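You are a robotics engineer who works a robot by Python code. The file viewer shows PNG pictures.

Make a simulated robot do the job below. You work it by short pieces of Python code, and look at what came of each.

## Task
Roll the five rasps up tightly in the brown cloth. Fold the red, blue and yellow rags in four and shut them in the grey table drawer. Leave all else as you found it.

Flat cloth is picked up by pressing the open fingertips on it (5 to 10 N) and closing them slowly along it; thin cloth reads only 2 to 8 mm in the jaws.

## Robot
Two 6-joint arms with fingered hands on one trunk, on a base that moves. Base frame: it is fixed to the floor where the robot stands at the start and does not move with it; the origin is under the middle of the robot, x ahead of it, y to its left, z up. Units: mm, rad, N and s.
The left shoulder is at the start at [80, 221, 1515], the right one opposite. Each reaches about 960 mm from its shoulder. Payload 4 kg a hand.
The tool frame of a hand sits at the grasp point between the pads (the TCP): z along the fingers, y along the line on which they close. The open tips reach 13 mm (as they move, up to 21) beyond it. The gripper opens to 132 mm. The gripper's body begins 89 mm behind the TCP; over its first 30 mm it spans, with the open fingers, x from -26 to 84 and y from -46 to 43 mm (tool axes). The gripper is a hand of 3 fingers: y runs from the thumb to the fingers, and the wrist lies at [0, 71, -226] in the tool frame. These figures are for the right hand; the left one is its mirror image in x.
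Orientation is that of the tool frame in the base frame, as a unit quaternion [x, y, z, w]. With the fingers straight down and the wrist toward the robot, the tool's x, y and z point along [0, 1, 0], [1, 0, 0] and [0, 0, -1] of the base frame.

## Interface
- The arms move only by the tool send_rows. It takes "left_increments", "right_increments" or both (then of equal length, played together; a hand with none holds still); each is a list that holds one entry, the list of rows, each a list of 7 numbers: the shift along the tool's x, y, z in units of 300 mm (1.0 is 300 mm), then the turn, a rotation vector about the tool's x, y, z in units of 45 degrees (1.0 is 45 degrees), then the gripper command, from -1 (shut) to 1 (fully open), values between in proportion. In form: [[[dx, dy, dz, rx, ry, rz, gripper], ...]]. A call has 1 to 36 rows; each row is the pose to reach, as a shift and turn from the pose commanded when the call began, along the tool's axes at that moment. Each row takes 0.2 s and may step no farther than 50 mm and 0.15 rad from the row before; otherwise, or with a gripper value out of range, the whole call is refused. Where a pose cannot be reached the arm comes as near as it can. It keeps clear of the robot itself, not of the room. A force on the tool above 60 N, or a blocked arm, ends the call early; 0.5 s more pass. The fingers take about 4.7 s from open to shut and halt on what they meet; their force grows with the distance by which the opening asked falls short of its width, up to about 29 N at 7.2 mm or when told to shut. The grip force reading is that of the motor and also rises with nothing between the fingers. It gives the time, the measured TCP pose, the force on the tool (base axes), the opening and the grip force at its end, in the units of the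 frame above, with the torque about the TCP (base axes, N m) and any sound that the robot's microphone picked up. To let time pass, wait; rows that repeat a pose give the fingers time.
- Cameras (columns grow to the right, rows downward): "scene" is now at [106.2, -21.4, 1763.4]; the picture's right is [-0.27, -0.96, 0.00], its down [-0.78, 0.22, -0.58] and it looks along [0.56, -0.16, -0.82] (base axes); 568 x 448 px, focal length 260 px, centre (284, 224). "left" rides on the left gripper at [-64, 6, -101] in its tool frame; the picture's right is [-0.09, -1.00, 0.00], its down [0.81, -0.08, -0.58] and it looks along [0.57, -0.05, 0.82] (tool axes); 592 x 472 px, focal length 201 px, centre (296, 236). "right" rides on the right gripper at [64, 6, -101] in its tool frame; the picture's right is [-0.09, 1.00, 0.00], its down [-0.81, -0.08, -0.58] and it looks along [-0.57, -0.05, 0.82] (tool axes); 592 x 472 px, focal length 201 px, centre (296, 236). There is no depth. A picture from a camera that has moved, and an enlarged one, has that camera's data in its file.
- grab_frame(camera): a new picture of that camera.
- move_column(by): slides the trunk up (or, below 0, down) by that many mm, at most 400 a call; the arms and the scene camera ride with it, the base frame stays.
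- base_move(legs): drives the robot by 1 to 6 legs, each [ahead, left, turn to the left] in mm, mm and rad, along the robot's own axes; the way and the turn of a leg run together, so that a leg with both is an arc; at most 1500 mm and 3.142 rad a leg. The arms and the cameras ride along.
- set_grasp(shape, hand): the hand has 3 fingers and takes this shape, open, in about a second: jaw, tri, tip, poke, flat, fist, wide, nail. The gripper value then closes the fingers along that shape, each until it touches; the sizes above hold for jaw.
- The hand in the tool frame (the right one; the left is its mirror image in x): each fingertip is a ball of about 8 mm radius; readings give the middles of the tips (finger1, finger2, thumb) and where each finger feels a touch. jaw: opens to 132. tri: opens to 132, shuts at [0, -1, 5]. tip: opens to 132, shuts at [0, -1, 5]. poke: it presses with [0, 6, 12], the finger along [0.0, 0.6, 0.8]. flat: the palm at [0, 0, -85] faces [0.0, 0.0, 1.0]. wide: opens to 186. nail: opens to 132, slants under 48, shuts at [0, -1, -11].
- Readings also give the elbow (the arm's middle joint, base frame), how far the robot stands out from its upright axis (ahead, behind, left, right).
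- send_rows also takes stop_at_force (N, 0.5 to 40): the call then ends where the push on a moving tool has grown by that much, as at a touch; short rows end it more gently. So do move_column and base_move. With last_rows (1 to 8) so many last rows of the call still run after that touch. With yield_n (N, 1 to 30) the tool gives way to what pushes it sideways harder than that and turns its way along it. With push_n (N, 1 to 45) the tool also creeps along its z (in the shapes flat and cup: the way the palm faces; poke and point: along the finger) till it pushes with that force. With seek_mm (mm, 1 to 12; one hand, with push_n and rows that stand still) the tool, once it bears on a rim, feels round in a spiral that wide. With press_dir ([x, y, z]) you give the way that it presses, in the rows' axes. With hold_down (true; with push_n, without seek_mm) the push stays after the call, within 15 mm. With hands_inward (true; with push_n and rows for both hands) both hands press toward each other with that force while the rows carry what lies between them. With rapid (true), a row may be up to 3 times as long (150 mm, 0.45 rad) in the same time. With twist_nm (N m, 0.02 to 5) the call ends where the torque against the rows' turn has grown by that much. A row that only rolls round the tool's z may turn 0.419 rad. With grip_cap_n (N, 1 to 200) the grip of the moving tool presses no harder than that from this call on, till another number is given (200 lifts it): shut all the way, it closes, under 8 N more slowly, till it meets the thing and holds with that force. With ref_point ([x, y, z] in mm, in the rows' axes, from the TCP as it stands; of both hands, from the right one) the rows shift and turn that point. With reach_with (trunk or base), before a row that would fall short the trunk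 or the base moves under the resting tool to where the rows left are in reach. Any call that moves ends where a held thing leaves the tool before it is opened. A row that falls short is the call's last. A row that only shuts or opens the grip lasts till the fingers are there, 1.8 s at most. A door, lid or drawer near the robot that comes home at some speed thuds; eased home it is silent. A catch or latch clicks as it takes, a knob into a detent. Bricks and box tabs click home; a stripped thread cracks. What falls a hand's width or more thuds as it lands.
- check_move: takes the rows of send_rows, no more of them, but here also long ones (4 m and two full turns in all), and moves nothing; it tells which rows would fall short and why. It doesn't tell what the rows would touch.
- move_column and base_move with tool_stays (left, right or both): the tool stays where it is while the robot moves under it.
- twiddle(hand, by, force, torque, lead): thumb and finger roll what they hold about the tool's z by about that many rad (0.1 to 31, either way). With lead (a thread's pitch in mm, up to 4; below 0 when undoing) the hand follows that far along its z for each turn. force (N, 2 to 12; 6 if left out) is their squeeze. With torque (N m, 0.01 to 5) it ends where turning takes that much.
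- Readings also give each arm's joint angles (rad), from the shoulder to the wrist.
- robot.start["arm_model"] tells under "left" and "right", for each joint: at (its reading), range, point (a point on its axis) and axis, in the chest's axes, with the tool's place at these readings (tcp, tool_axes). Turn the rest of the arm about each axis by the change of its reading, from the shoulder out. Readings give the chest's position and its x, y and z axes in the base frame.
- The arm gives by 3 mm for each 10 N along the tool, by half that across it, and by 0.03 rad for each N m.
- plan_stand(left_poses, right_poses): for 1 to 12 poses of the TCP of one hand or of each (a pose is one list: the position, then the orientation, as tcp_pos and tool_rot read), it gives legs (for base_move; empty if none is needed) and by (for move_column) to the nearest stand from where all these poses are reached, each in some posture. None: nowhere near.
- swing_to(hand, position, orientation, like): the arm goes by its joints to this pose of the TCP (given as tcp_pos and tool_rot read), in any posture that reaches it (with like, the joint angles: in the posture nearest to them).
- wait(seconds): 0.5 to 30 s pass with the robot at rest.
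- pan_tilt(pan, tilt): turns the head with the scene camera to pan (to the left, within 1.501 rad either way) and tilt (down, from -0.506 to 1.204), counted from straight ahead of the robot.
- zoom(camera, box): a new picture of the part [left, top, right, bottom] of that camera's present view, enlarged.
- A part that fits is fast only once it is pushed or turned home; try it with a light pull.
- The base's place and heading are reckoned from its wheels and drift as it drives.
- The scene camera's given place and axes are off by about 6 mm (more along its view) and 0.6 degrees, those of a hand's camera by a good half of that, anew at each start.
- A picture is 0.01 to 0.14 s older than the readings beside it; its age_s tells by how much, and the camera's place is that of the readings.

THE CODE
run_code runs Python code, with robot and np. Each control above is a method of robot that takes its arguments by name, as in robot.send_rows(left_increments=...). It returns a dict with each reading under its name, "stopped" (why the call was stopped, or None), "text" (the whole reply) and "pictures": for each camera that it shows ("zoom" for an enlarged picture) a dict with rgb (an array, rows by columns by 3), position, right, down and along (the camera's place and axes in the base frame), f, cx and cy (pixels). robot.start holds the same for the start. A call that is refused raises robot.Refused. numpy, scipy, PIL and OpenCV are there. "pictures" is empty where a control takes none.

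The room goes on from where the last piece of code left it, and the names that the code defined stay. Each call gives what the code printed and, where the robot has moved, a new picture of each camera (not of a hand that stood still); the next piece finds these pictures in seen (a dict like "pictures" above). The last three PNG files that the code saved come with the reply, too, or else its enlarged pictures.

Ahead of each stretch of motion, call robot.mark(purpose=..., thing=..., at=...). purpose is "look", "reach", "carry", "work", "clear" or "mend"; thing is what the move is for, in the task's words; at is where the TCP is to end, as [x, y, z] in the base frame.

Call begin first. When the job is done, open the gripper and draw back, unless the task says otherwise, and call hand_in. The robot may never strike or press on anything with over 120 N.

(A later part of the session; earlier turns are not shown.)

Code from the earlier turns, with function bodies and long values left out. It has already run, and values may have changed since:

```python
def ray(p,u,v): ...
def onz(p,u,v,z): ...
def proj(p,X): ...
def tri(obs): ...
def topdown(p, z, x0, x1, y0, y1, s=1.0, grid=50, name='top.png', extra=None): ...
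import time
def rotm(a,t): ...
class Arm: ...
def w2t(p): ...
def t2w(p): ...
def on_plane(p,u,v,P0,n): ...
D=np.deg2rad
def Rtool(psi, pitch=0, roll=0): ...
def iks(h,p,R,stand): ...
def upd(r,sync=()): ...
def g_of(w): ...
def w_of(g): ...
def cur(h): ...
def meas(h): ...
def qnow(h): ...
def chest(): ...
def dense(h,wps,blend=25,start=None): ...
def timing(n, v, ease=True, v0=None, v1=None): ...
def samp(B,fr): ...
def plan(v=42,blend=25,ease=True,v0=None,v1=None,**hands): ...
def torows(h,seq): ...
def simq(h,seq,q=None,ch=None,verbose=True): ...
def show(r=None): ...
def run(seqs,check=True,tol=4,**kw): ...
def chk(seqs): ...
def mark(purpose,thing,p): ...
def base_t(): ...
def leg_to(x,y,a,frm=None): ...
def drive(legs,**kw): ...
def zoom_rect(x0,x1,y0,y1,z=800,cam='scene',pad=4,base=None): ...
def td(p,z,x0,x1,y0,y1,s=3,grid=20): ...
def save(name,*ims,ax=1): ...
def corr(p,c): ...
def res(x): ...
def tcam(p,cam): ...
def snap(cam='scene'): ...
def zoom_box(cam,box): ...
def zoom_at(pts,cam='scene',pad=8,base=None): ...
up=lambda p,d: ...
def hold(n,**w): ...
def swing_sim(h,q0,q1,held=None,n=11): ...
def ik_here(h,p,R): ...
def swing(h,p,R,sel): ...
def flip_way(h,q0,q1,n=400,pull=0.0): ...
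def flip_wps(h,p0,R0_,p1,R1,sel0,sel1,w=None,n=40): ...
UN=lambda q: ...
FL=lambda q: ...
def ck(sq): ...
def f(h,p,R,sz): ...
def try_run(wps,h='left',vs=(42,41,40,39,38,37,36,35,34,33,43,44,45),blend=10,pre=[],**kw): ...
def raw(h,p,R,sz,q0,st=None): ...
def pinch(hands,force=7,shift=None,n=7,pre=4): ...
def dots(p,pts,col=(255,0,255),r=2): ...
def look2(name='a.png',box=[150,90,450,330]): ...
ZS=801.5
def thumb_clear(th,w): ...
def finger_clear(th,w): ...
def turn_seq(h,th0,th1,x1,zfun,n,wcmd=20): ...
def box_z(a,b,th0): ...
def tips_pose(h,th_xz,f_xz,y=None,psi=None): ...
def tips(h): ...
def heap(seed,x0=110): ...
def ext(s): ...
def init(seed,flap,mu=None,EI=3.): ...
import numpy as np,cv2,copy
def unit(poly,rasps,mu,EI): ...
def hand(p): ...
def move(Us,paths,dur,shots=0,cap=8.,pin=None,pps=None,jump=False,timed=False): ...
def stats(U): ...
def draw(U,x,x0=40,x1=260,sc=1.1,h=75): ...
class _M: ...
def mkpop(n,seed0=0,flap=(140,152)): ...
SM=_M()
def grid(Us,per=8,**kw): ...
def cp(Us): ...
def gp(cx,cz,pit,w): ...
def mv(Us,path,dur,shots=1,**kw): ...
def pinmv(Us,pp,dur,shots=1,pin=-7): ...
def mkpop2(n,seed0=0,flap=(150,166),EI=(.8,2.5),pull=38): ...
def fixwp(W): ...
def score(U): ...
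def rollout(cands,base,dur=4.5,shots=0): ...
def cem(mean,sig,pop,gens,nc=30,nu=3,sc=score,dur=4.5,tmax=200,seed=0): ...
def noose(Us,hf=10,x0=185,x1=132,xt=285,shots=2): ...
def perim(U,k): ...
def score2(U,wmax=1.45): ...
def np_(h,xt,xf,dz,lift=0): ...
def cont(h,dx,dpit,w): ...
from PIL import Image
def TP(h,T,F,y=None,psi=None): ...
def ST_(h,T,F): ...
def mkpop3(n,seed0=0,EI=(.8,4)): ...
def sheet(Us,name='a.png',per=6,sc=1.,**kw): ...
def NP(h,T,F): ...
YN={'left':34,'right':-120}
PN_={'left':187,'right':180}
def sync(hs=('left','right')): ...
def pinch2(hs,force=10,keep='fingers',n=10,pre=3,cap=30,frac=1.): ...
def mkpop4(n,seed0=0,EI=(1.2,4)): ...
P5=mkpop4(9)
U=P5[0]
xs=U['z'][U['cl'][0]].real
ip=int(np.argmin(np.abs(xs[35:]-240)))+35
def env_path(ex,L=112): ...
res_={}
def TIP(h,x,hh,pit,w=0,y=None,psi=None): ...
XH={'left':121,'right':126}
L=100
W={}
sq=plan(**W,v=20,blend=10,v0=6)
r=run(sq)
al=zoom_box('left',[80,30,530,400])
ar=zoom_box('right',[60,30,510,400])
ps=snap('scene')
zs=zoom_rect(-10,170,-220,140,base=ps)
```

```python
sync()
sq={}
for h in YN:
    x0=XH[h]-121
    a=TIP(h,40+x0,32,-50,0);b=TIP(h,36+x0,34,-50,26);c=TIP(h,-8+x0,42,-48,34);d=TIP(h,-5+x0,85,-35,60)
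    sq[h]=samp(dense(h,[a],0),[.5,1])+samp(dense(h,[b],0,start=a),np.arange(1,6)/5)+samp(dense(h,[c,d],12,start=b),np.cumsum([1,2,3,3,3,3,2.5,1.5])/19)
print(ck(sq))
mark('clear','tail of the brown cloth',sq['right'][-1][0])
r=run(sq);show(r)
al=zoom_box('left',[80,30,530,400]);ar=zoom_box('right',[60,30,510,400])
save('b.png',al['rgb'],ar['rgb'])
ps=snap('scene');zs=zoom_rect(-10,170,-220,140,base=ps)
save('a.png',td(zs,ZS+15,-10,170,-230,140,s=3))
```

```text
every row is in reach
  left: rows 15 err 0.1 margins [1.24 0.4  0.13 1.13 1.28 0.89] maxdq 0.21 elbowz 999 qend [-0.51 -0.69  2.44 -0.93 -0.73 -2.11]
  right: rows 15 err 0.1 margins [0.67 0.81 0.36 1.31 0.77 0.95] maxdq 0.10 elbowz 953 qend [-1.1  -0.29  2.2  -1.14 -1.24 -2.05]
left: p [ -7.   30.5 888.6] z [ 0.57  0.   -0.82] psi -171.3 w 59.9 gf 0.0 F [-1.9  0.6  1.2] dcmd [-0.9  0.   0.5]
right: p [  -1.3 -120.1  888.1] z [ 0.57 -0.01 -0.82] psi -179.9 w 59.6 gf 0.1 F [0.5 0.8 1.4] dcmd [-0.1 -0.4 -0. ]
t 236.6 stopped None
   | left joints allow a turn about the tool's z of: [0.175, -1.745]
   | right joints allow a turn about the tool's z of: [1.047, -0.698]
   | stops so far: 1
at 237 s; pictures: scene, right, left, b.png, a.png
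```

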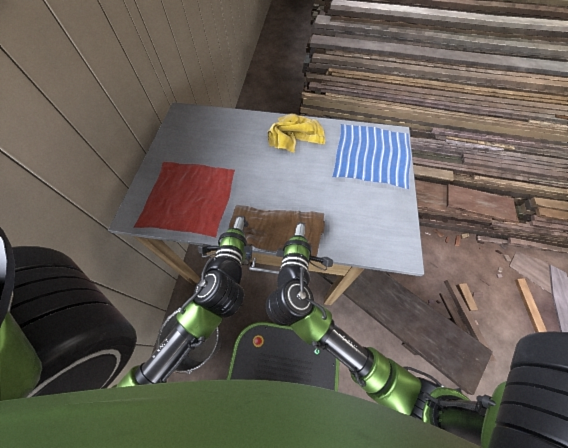

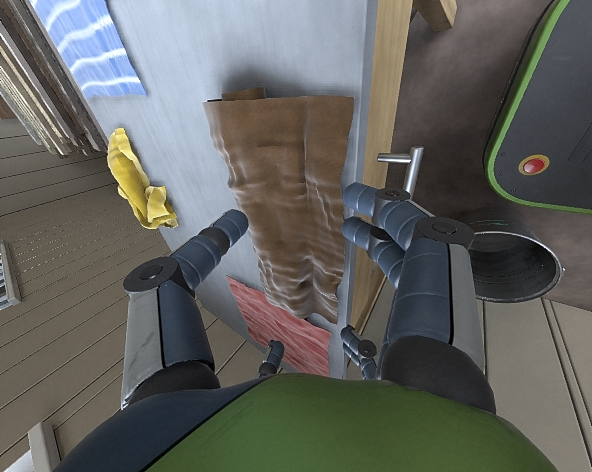

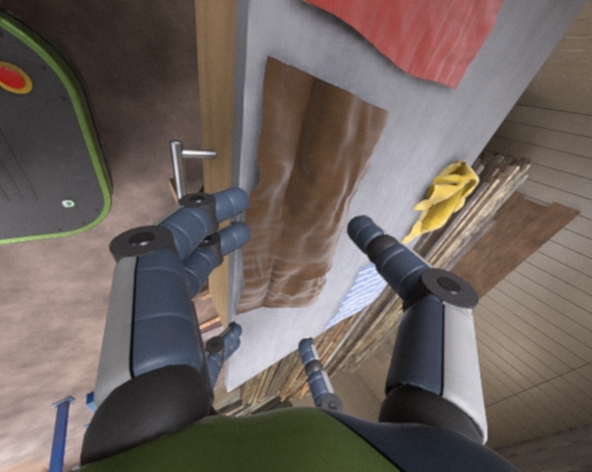

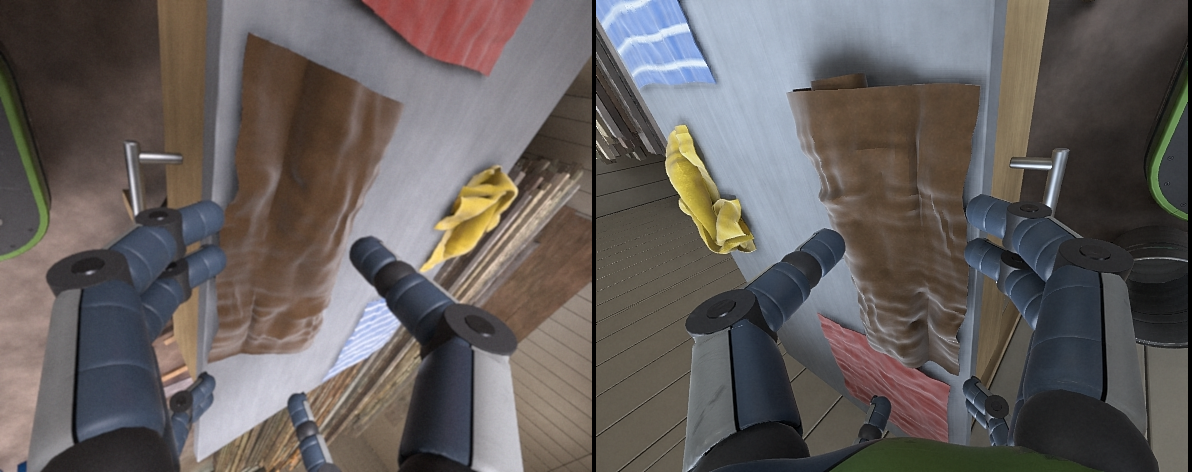

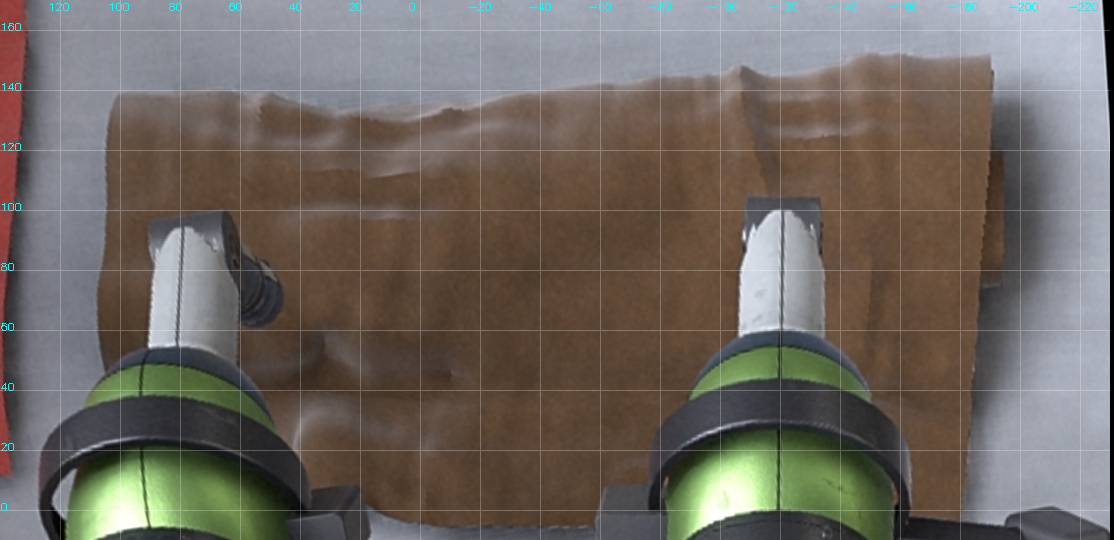

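```python
z1=zoom_box('left',[240,40,410,160]);z2=zoom_box('right',[185,60,365,140])
save('b.png',z1['rgb'],z2['rgb'])
save('a.png',td(al,ZS+15,-20,190,-230,140,s=2.6),td(ar,ZS+15,-20,190,-230,140,s=2.6),ax=0)
print(z1['position'],z2['position'],zs['position'],z1['rgb'].shape,z2['rgb'].shape)
ze=zoom_rect(40,170,-215,-150,z=815,base=ps);ze2=zoom_rect(40,170,60,125,z=815,base=ps)
save('c.png',ze2['rgb'],ze['rgb'])
```

```text
[-76.03  93.61 962.79] [ -65.38 -184.98  969.99] [-286.69 -123.86 1556.55] (472, 592, 3) (472, 592, 3)
at 237 s; pictures: b.png, a.png, c.png
```

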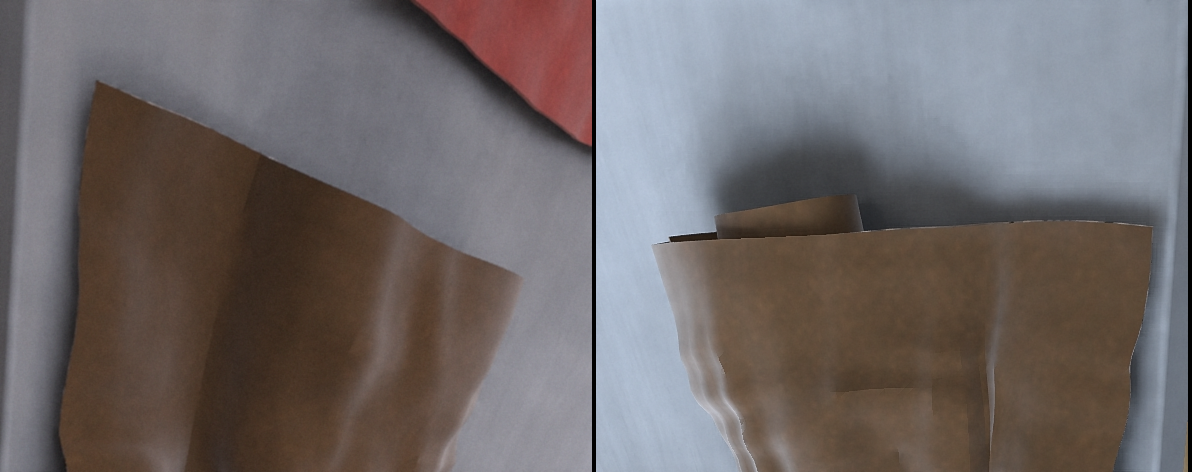

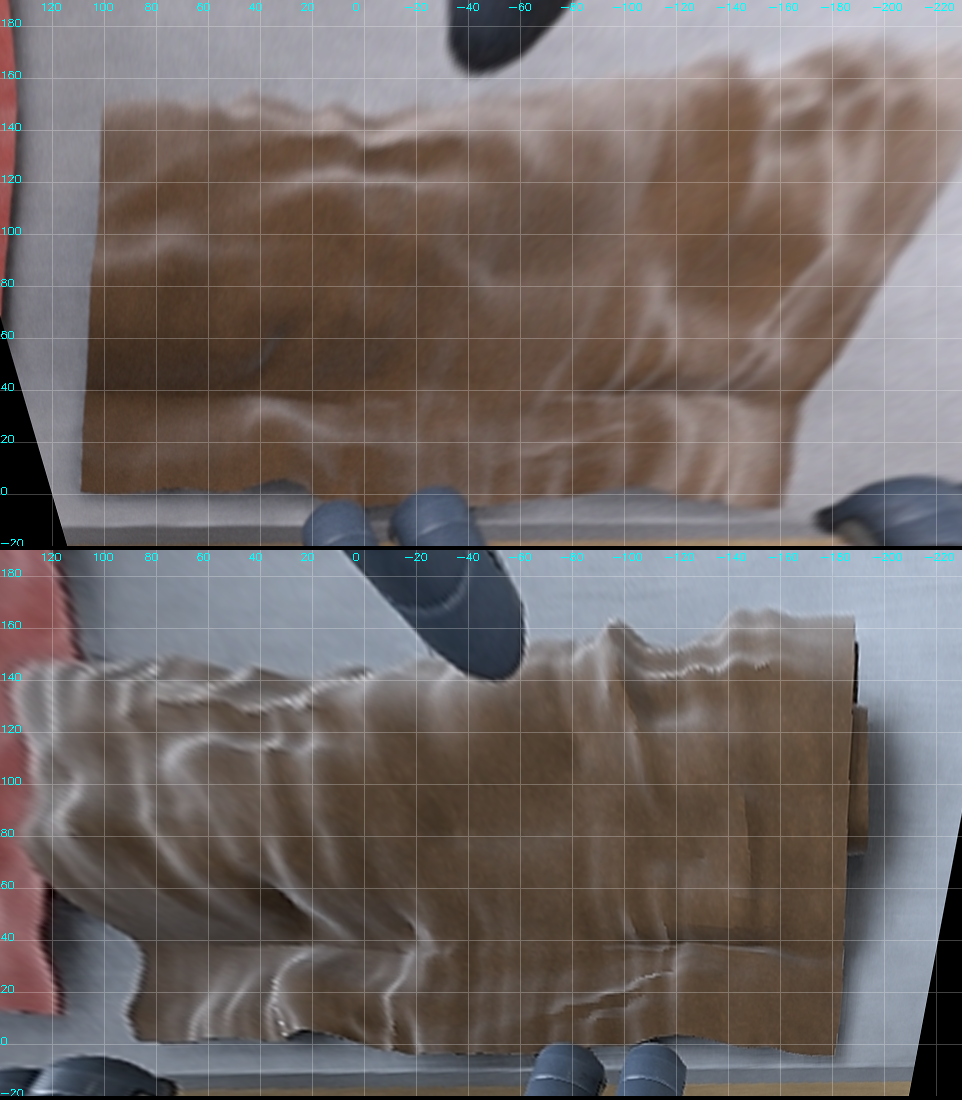

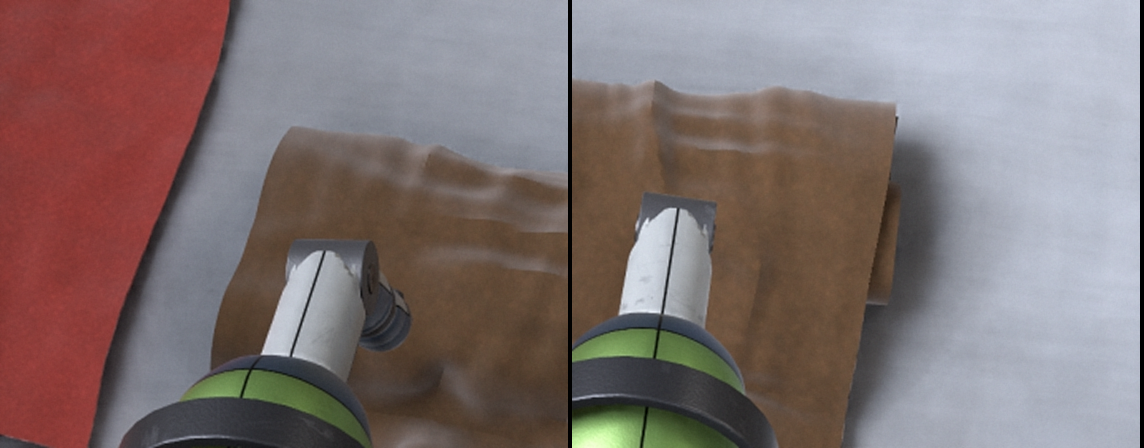

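```python
def shiftU(U,dx):
    V=cp([U])[0];V['z']=U['z']+dx;V['fr']=[V['z'].copy()];return V
P6=[shiftU(U,10) for U in res_[6]+res_[18][:3]]
P6=[U for U in P6 if max(SM.stats(U)[0][7],SM.stats(U)[1][7])<25]
SM.move(P6,[[(200,260,90,260)]]*len(P6),.3,0,jump=True);print(len(P6))
def hullstats(U):
    out=[]
    for k in range(2):
        q=U['z'][U['cl'][k]];p=U['z'][(U['ty']==1)&(U['sec']==k)];c=p.mean();a=np.unwrap(np.angle(q-c));net=abs(a[-1]-a[0])/6.283
        Pq=np.c_[q.real,q.imag].astype(np.float32);per=cv2.arcLength(cv2.convexHull(Pq),True)
        wn=min(abs(np.unwrap(np.angle(q-pp_))[-1]-np.unwrap(np.angle(q-pp_))[0])/6.283 for pp_ in p[::3])
        out.append([net,wn,q.real.max()-q.real.min(),q.imag.max(),per,p.real.max()-p.real.min(),c.real,q[-1].real-c.real,q[-1].imag])
    return np.array(out)
def G(T,F): return (T[0],T[1],F[0],F[1])
Us=cp(P6)
mv(Us,[G((158,60),(58,60)),G((158,10),(58,10))],.7,1,jump=True)
mv(Us,[G((118,11),(70,11))],1.4,1,cap=12)
mv(Us,[G((178,85),(130,85))],1.0,1,cap=12)
mv(Us,[gp(140,60,10,31),gp(115,35,20,31),gp(90,24,25,31)],1.2,2,cap=12)
mv(Us,[gp(90,30,25,60),gp(95,90,20,70)],.9,1,cap=12)
sheet(Us[:5],per=7,x0=-10,x1=230,h=125,sc=1)
print(np.round([np.ravel(hullstats(U)) for U in Us],1))
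```

```text
7
[[  1.5   1.5 121.   26.  260.1  57.3  95.7 -61.8   0.8   1.6   1.5 122.5  36.6 269.2  49.1  94.2 -73.6   0.8]
 [  1.5   1.1 122.   34.1 267.6  64.1  90.1 -74.5   0.8   1.2   1.1  92.4  23.8 209.1  76.7 110.7 -24.1   0.7]
 [  1.5   1.5 116.8  43.5 267.3  31.6  90.1 -60.6   0.8   1.6   1.5 115.   25.8 247.5  49.2  82.6 -62.6   0.8]
 [  1.5   1.1 118.6  41.7 268.9  59.9  92.1 -78.3   0.8   1.2   1.1  93.   23.3 209.4  79.2 110.1 -23.4   0.7]
 [  1.6   1.5 118.1  40.9 266.2  43.1  89.3 -56.1   0.8   1.6   1.5 128.3  32.1 277.7  40.4  87.1 -73.3   0.8]
 [  1.5   1.5 136.2  28.2 290.4  55.   95.2 -84.1   0.8   1.5   1.3  62.3  33.7 160.3  46.7  90.4 -19.1   0.7]
 [  1.6   1.3  66.7  42.7 177.4  31.2  90.1 -14.    0.8   1.5   1.2 123.5  39.  272.9  28.9  92.2 -79.9   0.8]]
at 237 s; pictures: a.png
```

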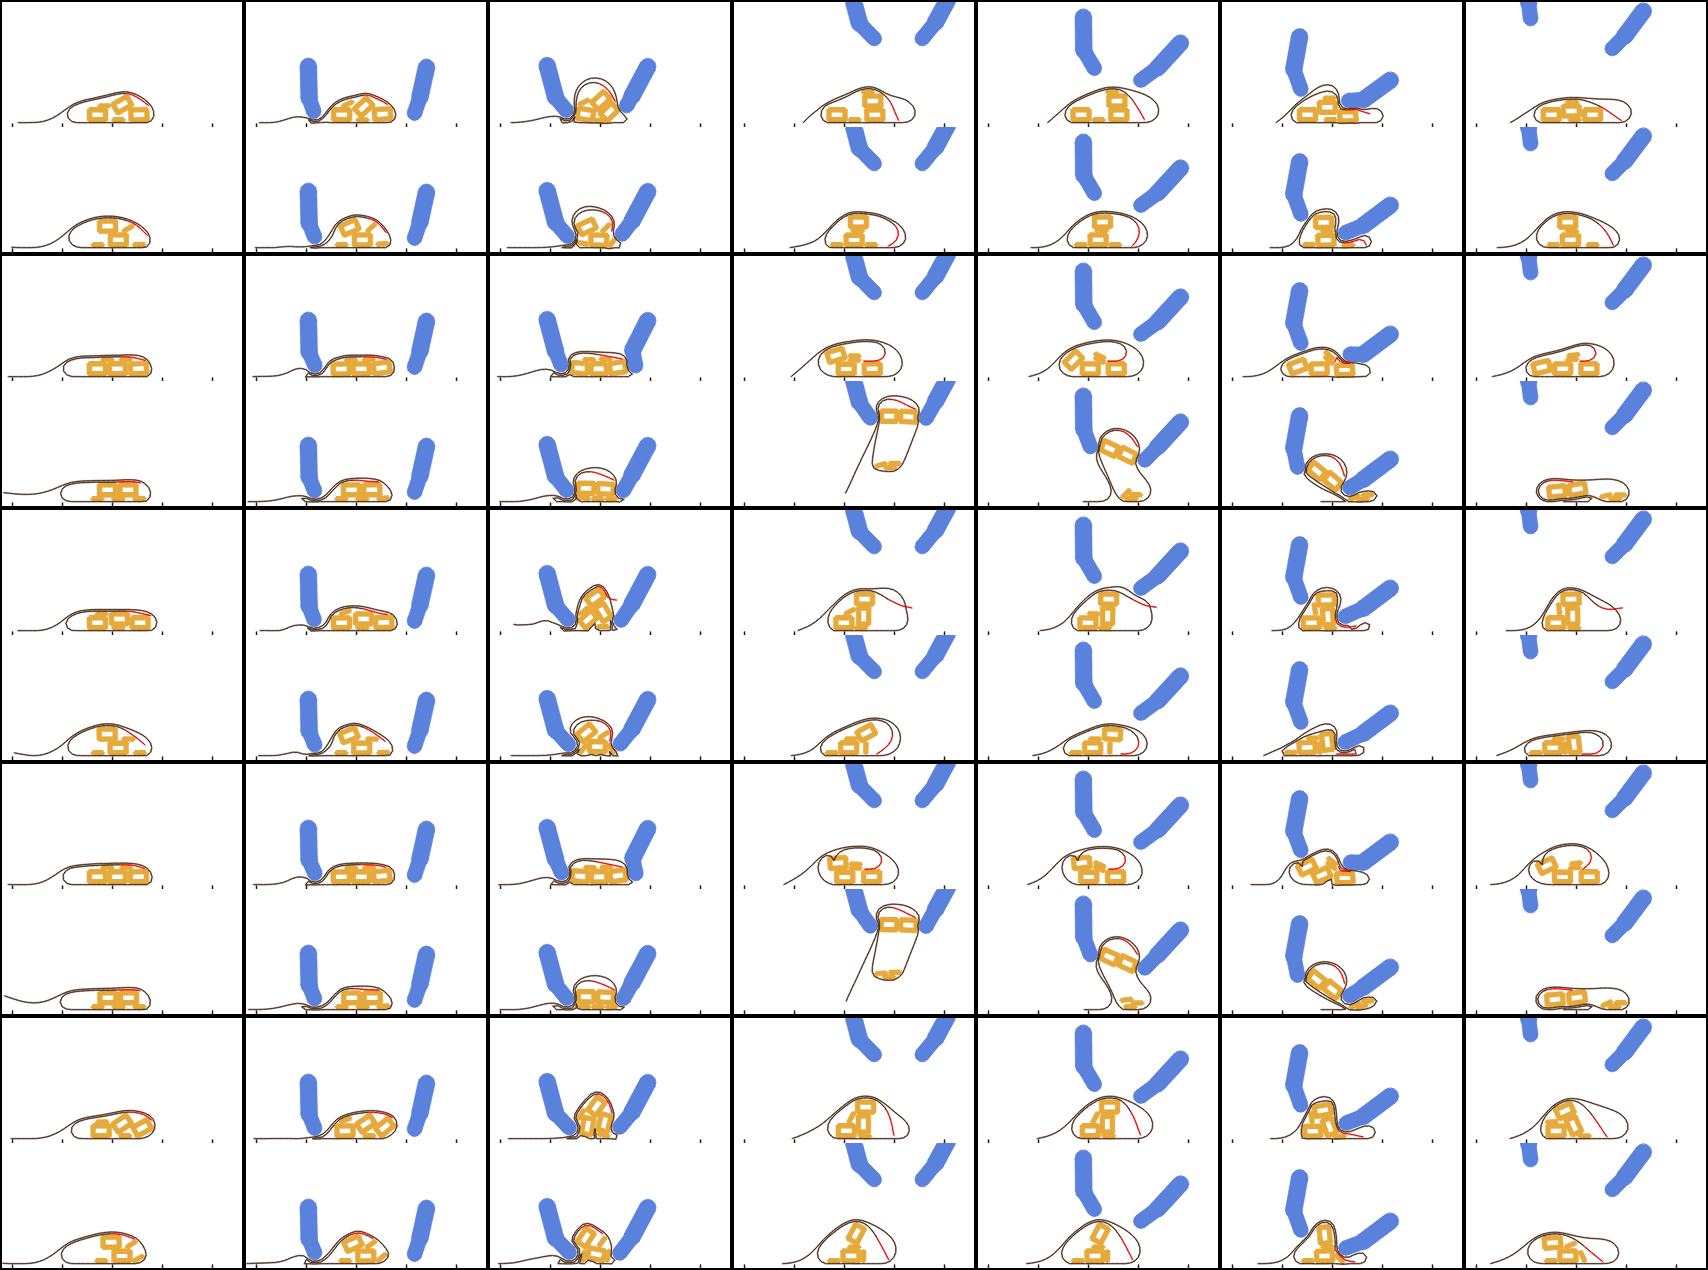

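```python
def mkpop5(n,seed0=0,EI=(1.5,4.5)):
    Us=[]
    for i in range(n):
        rg=np.random.default_rng(4000+seed0+i)
        mu=dict(fc=rg.uniform(.7,1.1),ct=rg.uniform(.3,.5),cc=rg.uniform(.7,1.1),rc=rg.uniform(.4,.9),rr=rg.uniform(.3,.6))
        sides=rg.permutation([0,0,0,1,1])
        xs=[(78,9),(99,9),(120,9),(89,25),(110,25)]
        ra=[(x+rg.normal()*.3,z,rg.normal()*.05,sd) for (x,z),sd in zip(xs,sides)]
        Us.append(SM.unit([(133,18),(121,34),(78,34),(65,17),(69,.8),(129,.8),(137,14),(125,38),(76,38),(46,3),(-60,1)],ra,mu,rg.uniform(*EI)))
    SM.move(Us,[[(200,260,90,260)]]*n,.8,1,jump=True);return Us
P7=mkpop5(30)
Image.fromarray(grid(P7[:12],per=6,x0=-10,x1=230)).save('a.png')
print(np.round(np.mean([hullstats(U).mean(0) for U in P7],0),1))
def score3(U):
    H=hullstats(U);s=0
    for net,wn,wd,ht,per,pw,c,ex,ez in H:
        s+=min(net,2.1)+.5*min(wn,2)-.008*per-.012*max(wd,55)-.01*max(0,ez-4)
    return s/2-.004*max(0,U['fmax']-25)
print(np.mean([score3(U) for U in P7]))
mA=np.array([[104,10,0,82],[100,10,0,30],[105,40,0,10],[140,70,0,10],[115,35,5,10],[90,16,10,10],[90,18,10,70]],float)
sA=np.tile([7,6,10,10],(7,1)).astype(float);sA[0]=[4,2,5,5];sA[1]=[5,2,6,10]
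t0=time.time();mA,sA=cem(mA,sA,P7,8,nc=24,nu=3,sc=score3,dur=6,tmax=220,seed=1);print(np.round(mA),time.time()-t0)
```

```text
[   1.5    1.4  143.8   29.2  305.5   54.1   99.2 -100.     0.8]
-1.9419801895553412
0 mean -0.3 best [-0.3  -0.69 -0.73] avg -1.43 43
1 mean -0.89 best [-0.06 -0.46 -0.8 ] avg -1.31 88
2 mean -0.52 best [-0.25 -0.52 -0.54] avg -1.14 132
3 mean -0.38 best [-0.03 -0.17 -0.27] avg -0.68 178
4 mean -0.21 best [-0.09 -0.21 -0.23] avg -0.69 232
[[100.  10.  -3.  92.]
 [ 97.   7.  -4.  25.]
 [110.  34.   6.   3.]
 [143.  71.   1. -13.]
 [102.  35.   2.  -4.]
 [ 79.  31.   8.  17.]
 [ 87.  18.   6.  68.]] 232.26855063438416
at 237 s; pictures: a.png
```

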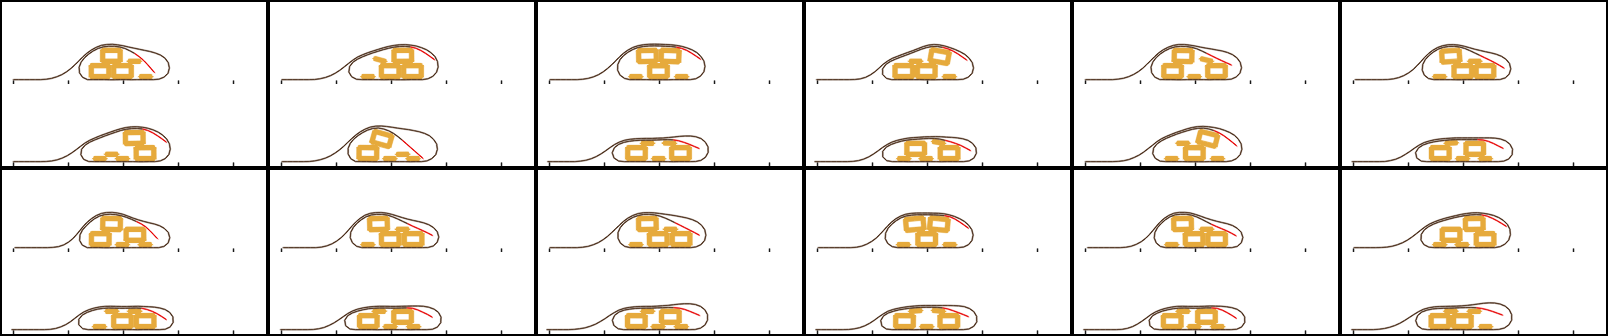

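```python
t0=time.time();mA,sA=cem(mA,sA,P7,8,nc=24,nu=3,sc=score3,dur=6,tmax=190,seed=2);print(np.round(mA),time.time()-t0)
Us=rollout([mA],P7[:8],dur=6,shots=7)
print(np.round([np.ravel(hullstats(U)[:,:6]) for U in Us],1))
sheet(Us[:6],per=9,x0=10,x1=210,h=120,sc=1)
```

```text
0 mean 0.07 best [ 0.07  0.05 -0.04] avg -0.45 44
1 mean -0.06 best [-0.01 -0.06 -0.09] avg -0.48 87
2 mean -0.11 best [0.22 0.12 0.1 ] avg -0.3 131
3 mean 0.28 best [0.28 0.19 0.17] avg -0.18 176
4 mean 0.18 best [0.48 0.46 0.41] avg -0.04 222
[[101.  10.  -3.  92.]
 [105.   4.  -0.  23.]
 [109.  28.  11.   6.]
 [146.  67.   9. -13.]
 [ 93.  38.   8.  -7.]
 [ 69.  26.  -2.  12.]
 [ 89.  13.   6.  59.]] 221.76420283317566
[[  1.9   1.8  82.1  34.2 194.8  50.1   1.7   1.2  94.8  29.7 216.7  56.1]
 [  1.7   1.5  85.4  32.2 201.1  57.7   1.    1.9  65.1  42.4 173.8  32.7]
 [  1.9   1.8  69.9  38.7 181.   49.    1.9   1.7  70.2  40.5 178.5  44.1]
 [  1.4   1.1  74.3  49.8 198.7  51.6   1.3   1.1  80.1  35.7 193.3  43.9]
 [  1.9   1.9  61.9  55.6 190.   30.1   2.    1.9  74.1  44.8 194.1  37.3]
 [  1.9   1.8  78.8  36.7 193.8  50.7   2.    1.   88.6  30.5 204.7  56.1]
 [  1.9   1.9  63.2  48.2 176.9  38.9   1.9   1.9  82.6  33.4 195.4  47.8]
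 [  1.8   1.5  74.9  45.3 196.5  50.6   1.9   1.1  86.4  37.1 204.3  51.7]]
at 237 s; pictures: a.png
```

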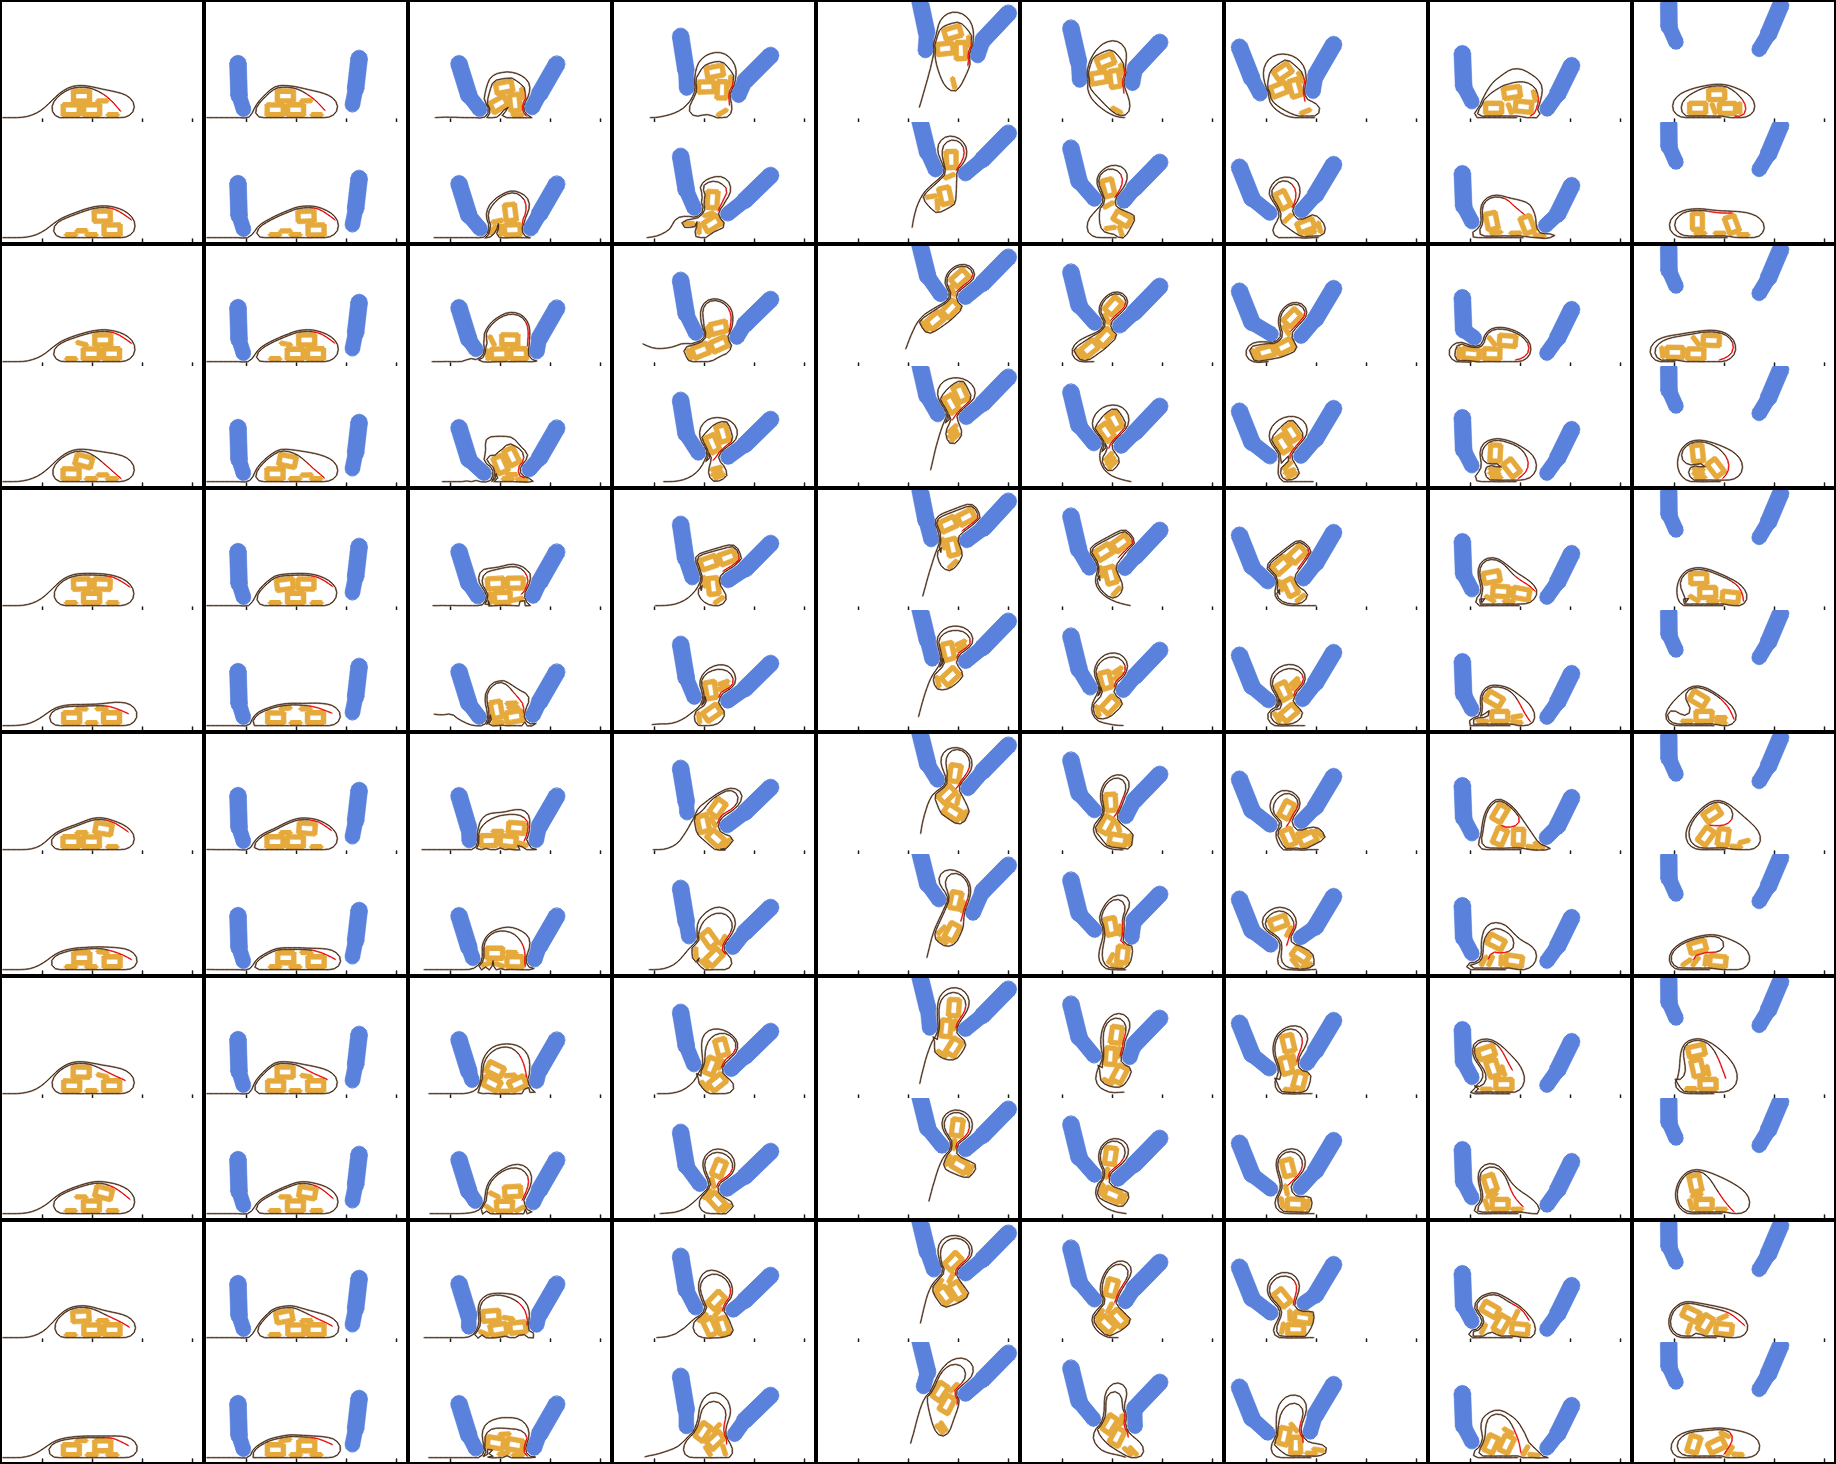

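```python
sync()
YN={'left':29,'right':-114};PN_={'left':189,'right':181}
XC={'left':100,'right':108}
def GP(h,x,hh,pit,w,y=None):
    R=Rtool(PN_[h],pit);p=np.array([x,0,ZS+hh])-R@np.array([0,-.5,4.6]);p[1]=YN[h] if y is None else y
    return p,R,w
W={h:[GP(h,XC[h]-8,72,-10,88),GP(h,XC[h],45,-2,90),GP(h,XC[h],11.5,0,90)] for h in YN}
sq=plan(**W,v=26,blend=14,v1=4)
print(ck(sq))
mark('reach','roll of rasps',W['right'][-1][0])
r=run(sq);show(r)
for h in W: print(h,tips(h)-[0,0,ZS])
al,ar=look2('b.png',[130,50,470,400])
```

```text
every row is in reach
  left: rows 12 err 0.1 margins [1.39 0.49 0.13 2.01 0.66 0.19] maxdq 0.16 elbowz 947 qend [-0.2  -0.06  2.02 -0.23 -1.31 -2.8 ]
  right: rows 12 err 0.0 margins [0.8  0.88 0.37 1.77 0.62 0.41] maxdq 0.12 elbowz 947 qend [-0.61  0.13  1.8  -0.37 -1.34 -2.58]
left: p [ 99.7  28.8 816.4] z [ 0. -0. -1.] psi -171.3 w 92.0 gf 0.0 F [-0.2  0.2  0.5] dcmd [ 0.2 -0.2 -1.2]
right: p [ 107.4 -113.1  817.9] z [ 0.  0. -1.] psi -179.1 w 91.1 gf 0.1 F [ 0.3 -0.1  0.6] dcmd [-0.1  0.9  0.3]
t 240.4 stopped None
   | left joints allow a turn about the tool's z of: [0.175, -1.222]
   | right joints allow a turn about the tool's z of: [0.873, -0.349]
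   | stops so far: 1
left [[ 45.8  32.4   7.9]
 [ 49.    8.7   9.7]
 [152.7  37.3   9.9]]
right [[  55.5 -125.6   10.1]
 [  53.9 -102.5   10.3]
 [ 160.1 -111.6   12.2]]
at 240 s; pictures: scene, right, left, b.png
```

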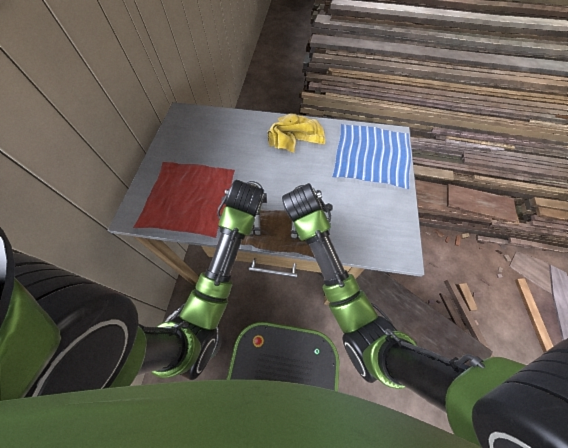

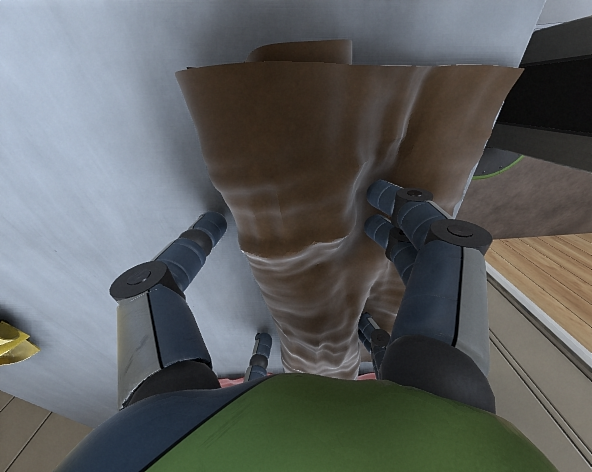

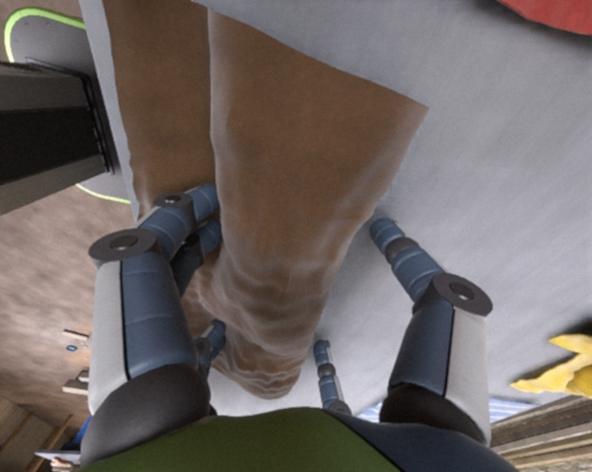

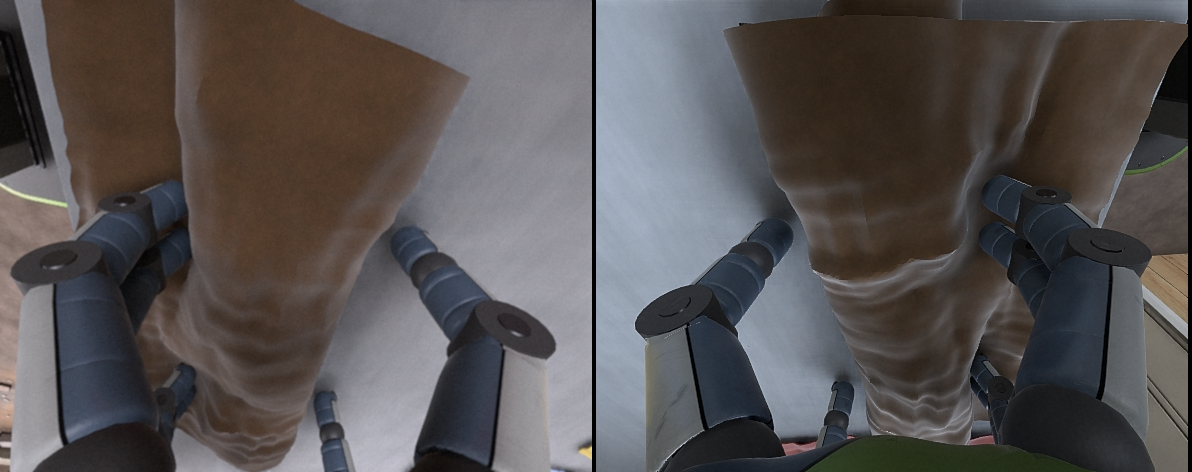

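```python
sq={}
for h in YN:
    p,R,w=cur(h);dz={'left':.8,'right':-1.2}[h]
    sq[h]=[(p+[3*min(1,k/6),0,dz*min(1,k/2)],R,max(0,w-6*k)) for k in range(1,13)]+[(p+[3,0,dz],R,0)]
mark('work','grip the roll of rasps',sq['right'][-1][0])
r=run(sq,grip_cap_n=12);show(r)
for h in W: print(h,tips(h)-[0,0,ZS])
al,ar=look2('b.png',[130,50,470,400])
```

```text
left: rows 13 err 0.0 margins [1.67 1.09 0.54 2.63 0.7  0.2 ] maxdq 0.01 elbowz 947 qend [-0.2  -0.06  2.02 -0.23 -1.31 -2.8 ]
  right: rows 13 err 0.0 margins [1.26 1.28 0.76 2.49 0.67 0.42] maxdq 0.01 elbowz 957 qend [-0.6   0.14  1.79 -0.37 -1.34 -2.58]
left: p [102.9  28.2 818.7] z [ 0. -0. -1.] psi -171.4 w 56.3 gf 12.0 F [ 0.4 -1.2  2.6] dcmd [ 0.4 -0.8  0.3]
right: p [ 110.3 -113.3  818.4] z [ 0.01  0.   -1.  ] psi -179.1 w 55.1 gf 5.1 F [0.1 1.2 3.3] dcmd [-0.2  0.7  2. ]
t 244.6 stopped None
   | left_mean force: [0.18, -1.04, 2.28]
   | left_touch: [-, -, [0.1, -26.7, 2.6]]
   | right_mean force: [0.17, 1.04, 3.26]
   | right_touch: [-, -, [0.6, -31.1, 11.9]]
   | left joints allow a turn about the tool's z of: [0.175, -1.222]
   | right joints allow a turn about the tool's z of: [0.873, -0.349]
   | stops so far: 1
left [[ 65.6  34.6  11.7]
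 [ 66.   10.   12. ]
 [138.7  33.7  14.7]]
right [[  74.4 -126.2   12. ]
 [  74.1 -102.    11.7]
 [ 145.4 -112.7   13.2]]
at 245 s; pictures: scene, right, left, b.png
```

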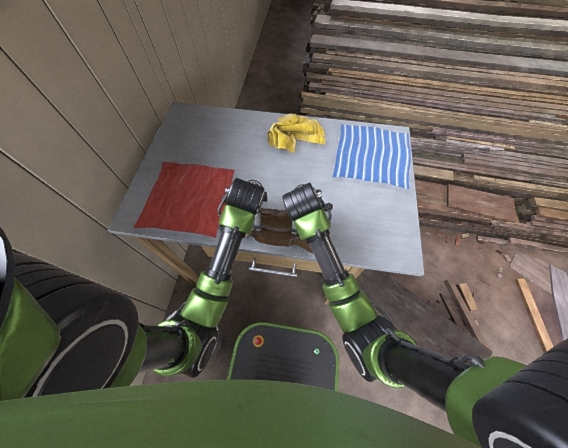

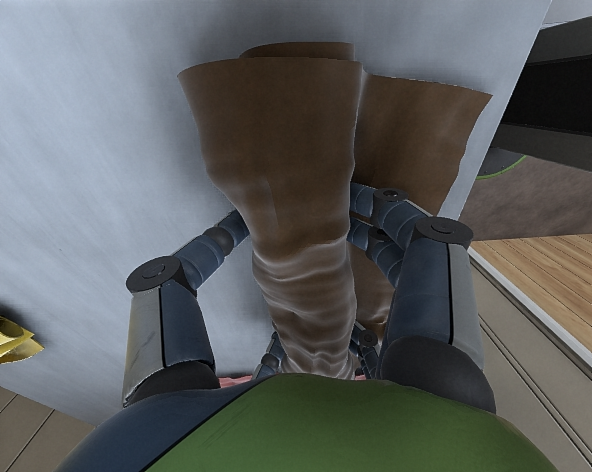

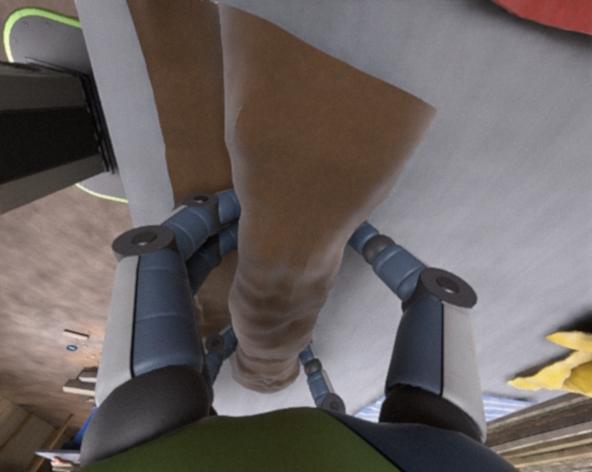

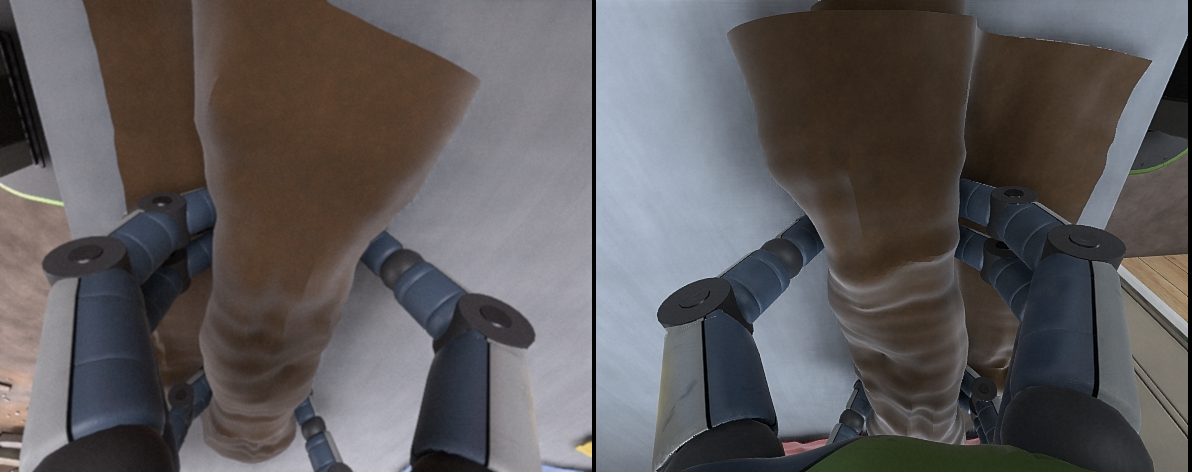

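```python
sq={}
for h in YN:
    p,R,w=cur(h)
    sq[h]=[(p+[dx,0,dz],R,0) for dx,dz in((0,1.5),(0,3.5),(0,6),(1,9),(2,13),(4,18),(7,24),(10,30),(12,34))]
mark('carry','roll of rasps onto its tail',sq['right'][-1][0])
r=run(sq);show(r)
for h in W: print(h,tips(h)-[0,0,ZS])
al,ar=look2('b.png',[130,30,470,420])
ps=snap('scene');zs=zoom_rect(-10,170,-220,140,base=ps)
save('a.png',np.array(Image.fromarray(zs['rgb']).resize((1136,896),Image.LANCZOS)))
```

```text
left: rows 9 err 0.1 margins [1.67 1.1  0.51 2.63 0.6  0.17] maxdq 0.02 elbowz 947 qend [-0.19  0.01  2.06 -0.22 -1.4  -2.83]
  right: rows 9 err 0.1 margins [1.26 1.29 0.74 2.49 0.59 0.38] maxdq 0.01 elbowz 958 qend [-0.59  0.19  1.83 -0.36 -1.41 -2.62]
left: p [115.4  28.9 851.8] z [ 0. -0. -1.] psi -171.3 w 22.1 gf 0.1 F [-0.  -0.5  0. ] dcmd [0. 0. 0.]
right: p [ 122.6 -113.7  851.1] z [-0.  0. -1.] psi -179.1 w 18.2 gf 0.0 F [0.6 0.4 0.5] dcmd [0. 0. 0.]
t 246.9 stopped stopped in row 9 (left hand): the held thing left the tool; the commanded pose is now the measured one
   | left joints allow a turn about the tool's z of: [0.175, -1.222]
   | right joints allow a turn about the tool's z of: [0.873, -0.349]
   | stops so far: 1
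   | stopped in row 9 (left hand): the held thing left the tool; the commanded pose is now the measured one
left [[ 95.   37.8  46.2]
 [ 98.1  14.6  44.8]
 [133.3  31.4  47.4]]
right [[ 108.9 -125.1   45.8]
 [ 107.6 -101.9   46. ]
 [ 135.6 -112.8   47.2]]
at 248 s; pictures: scene, right, left, b.png, a.png
```

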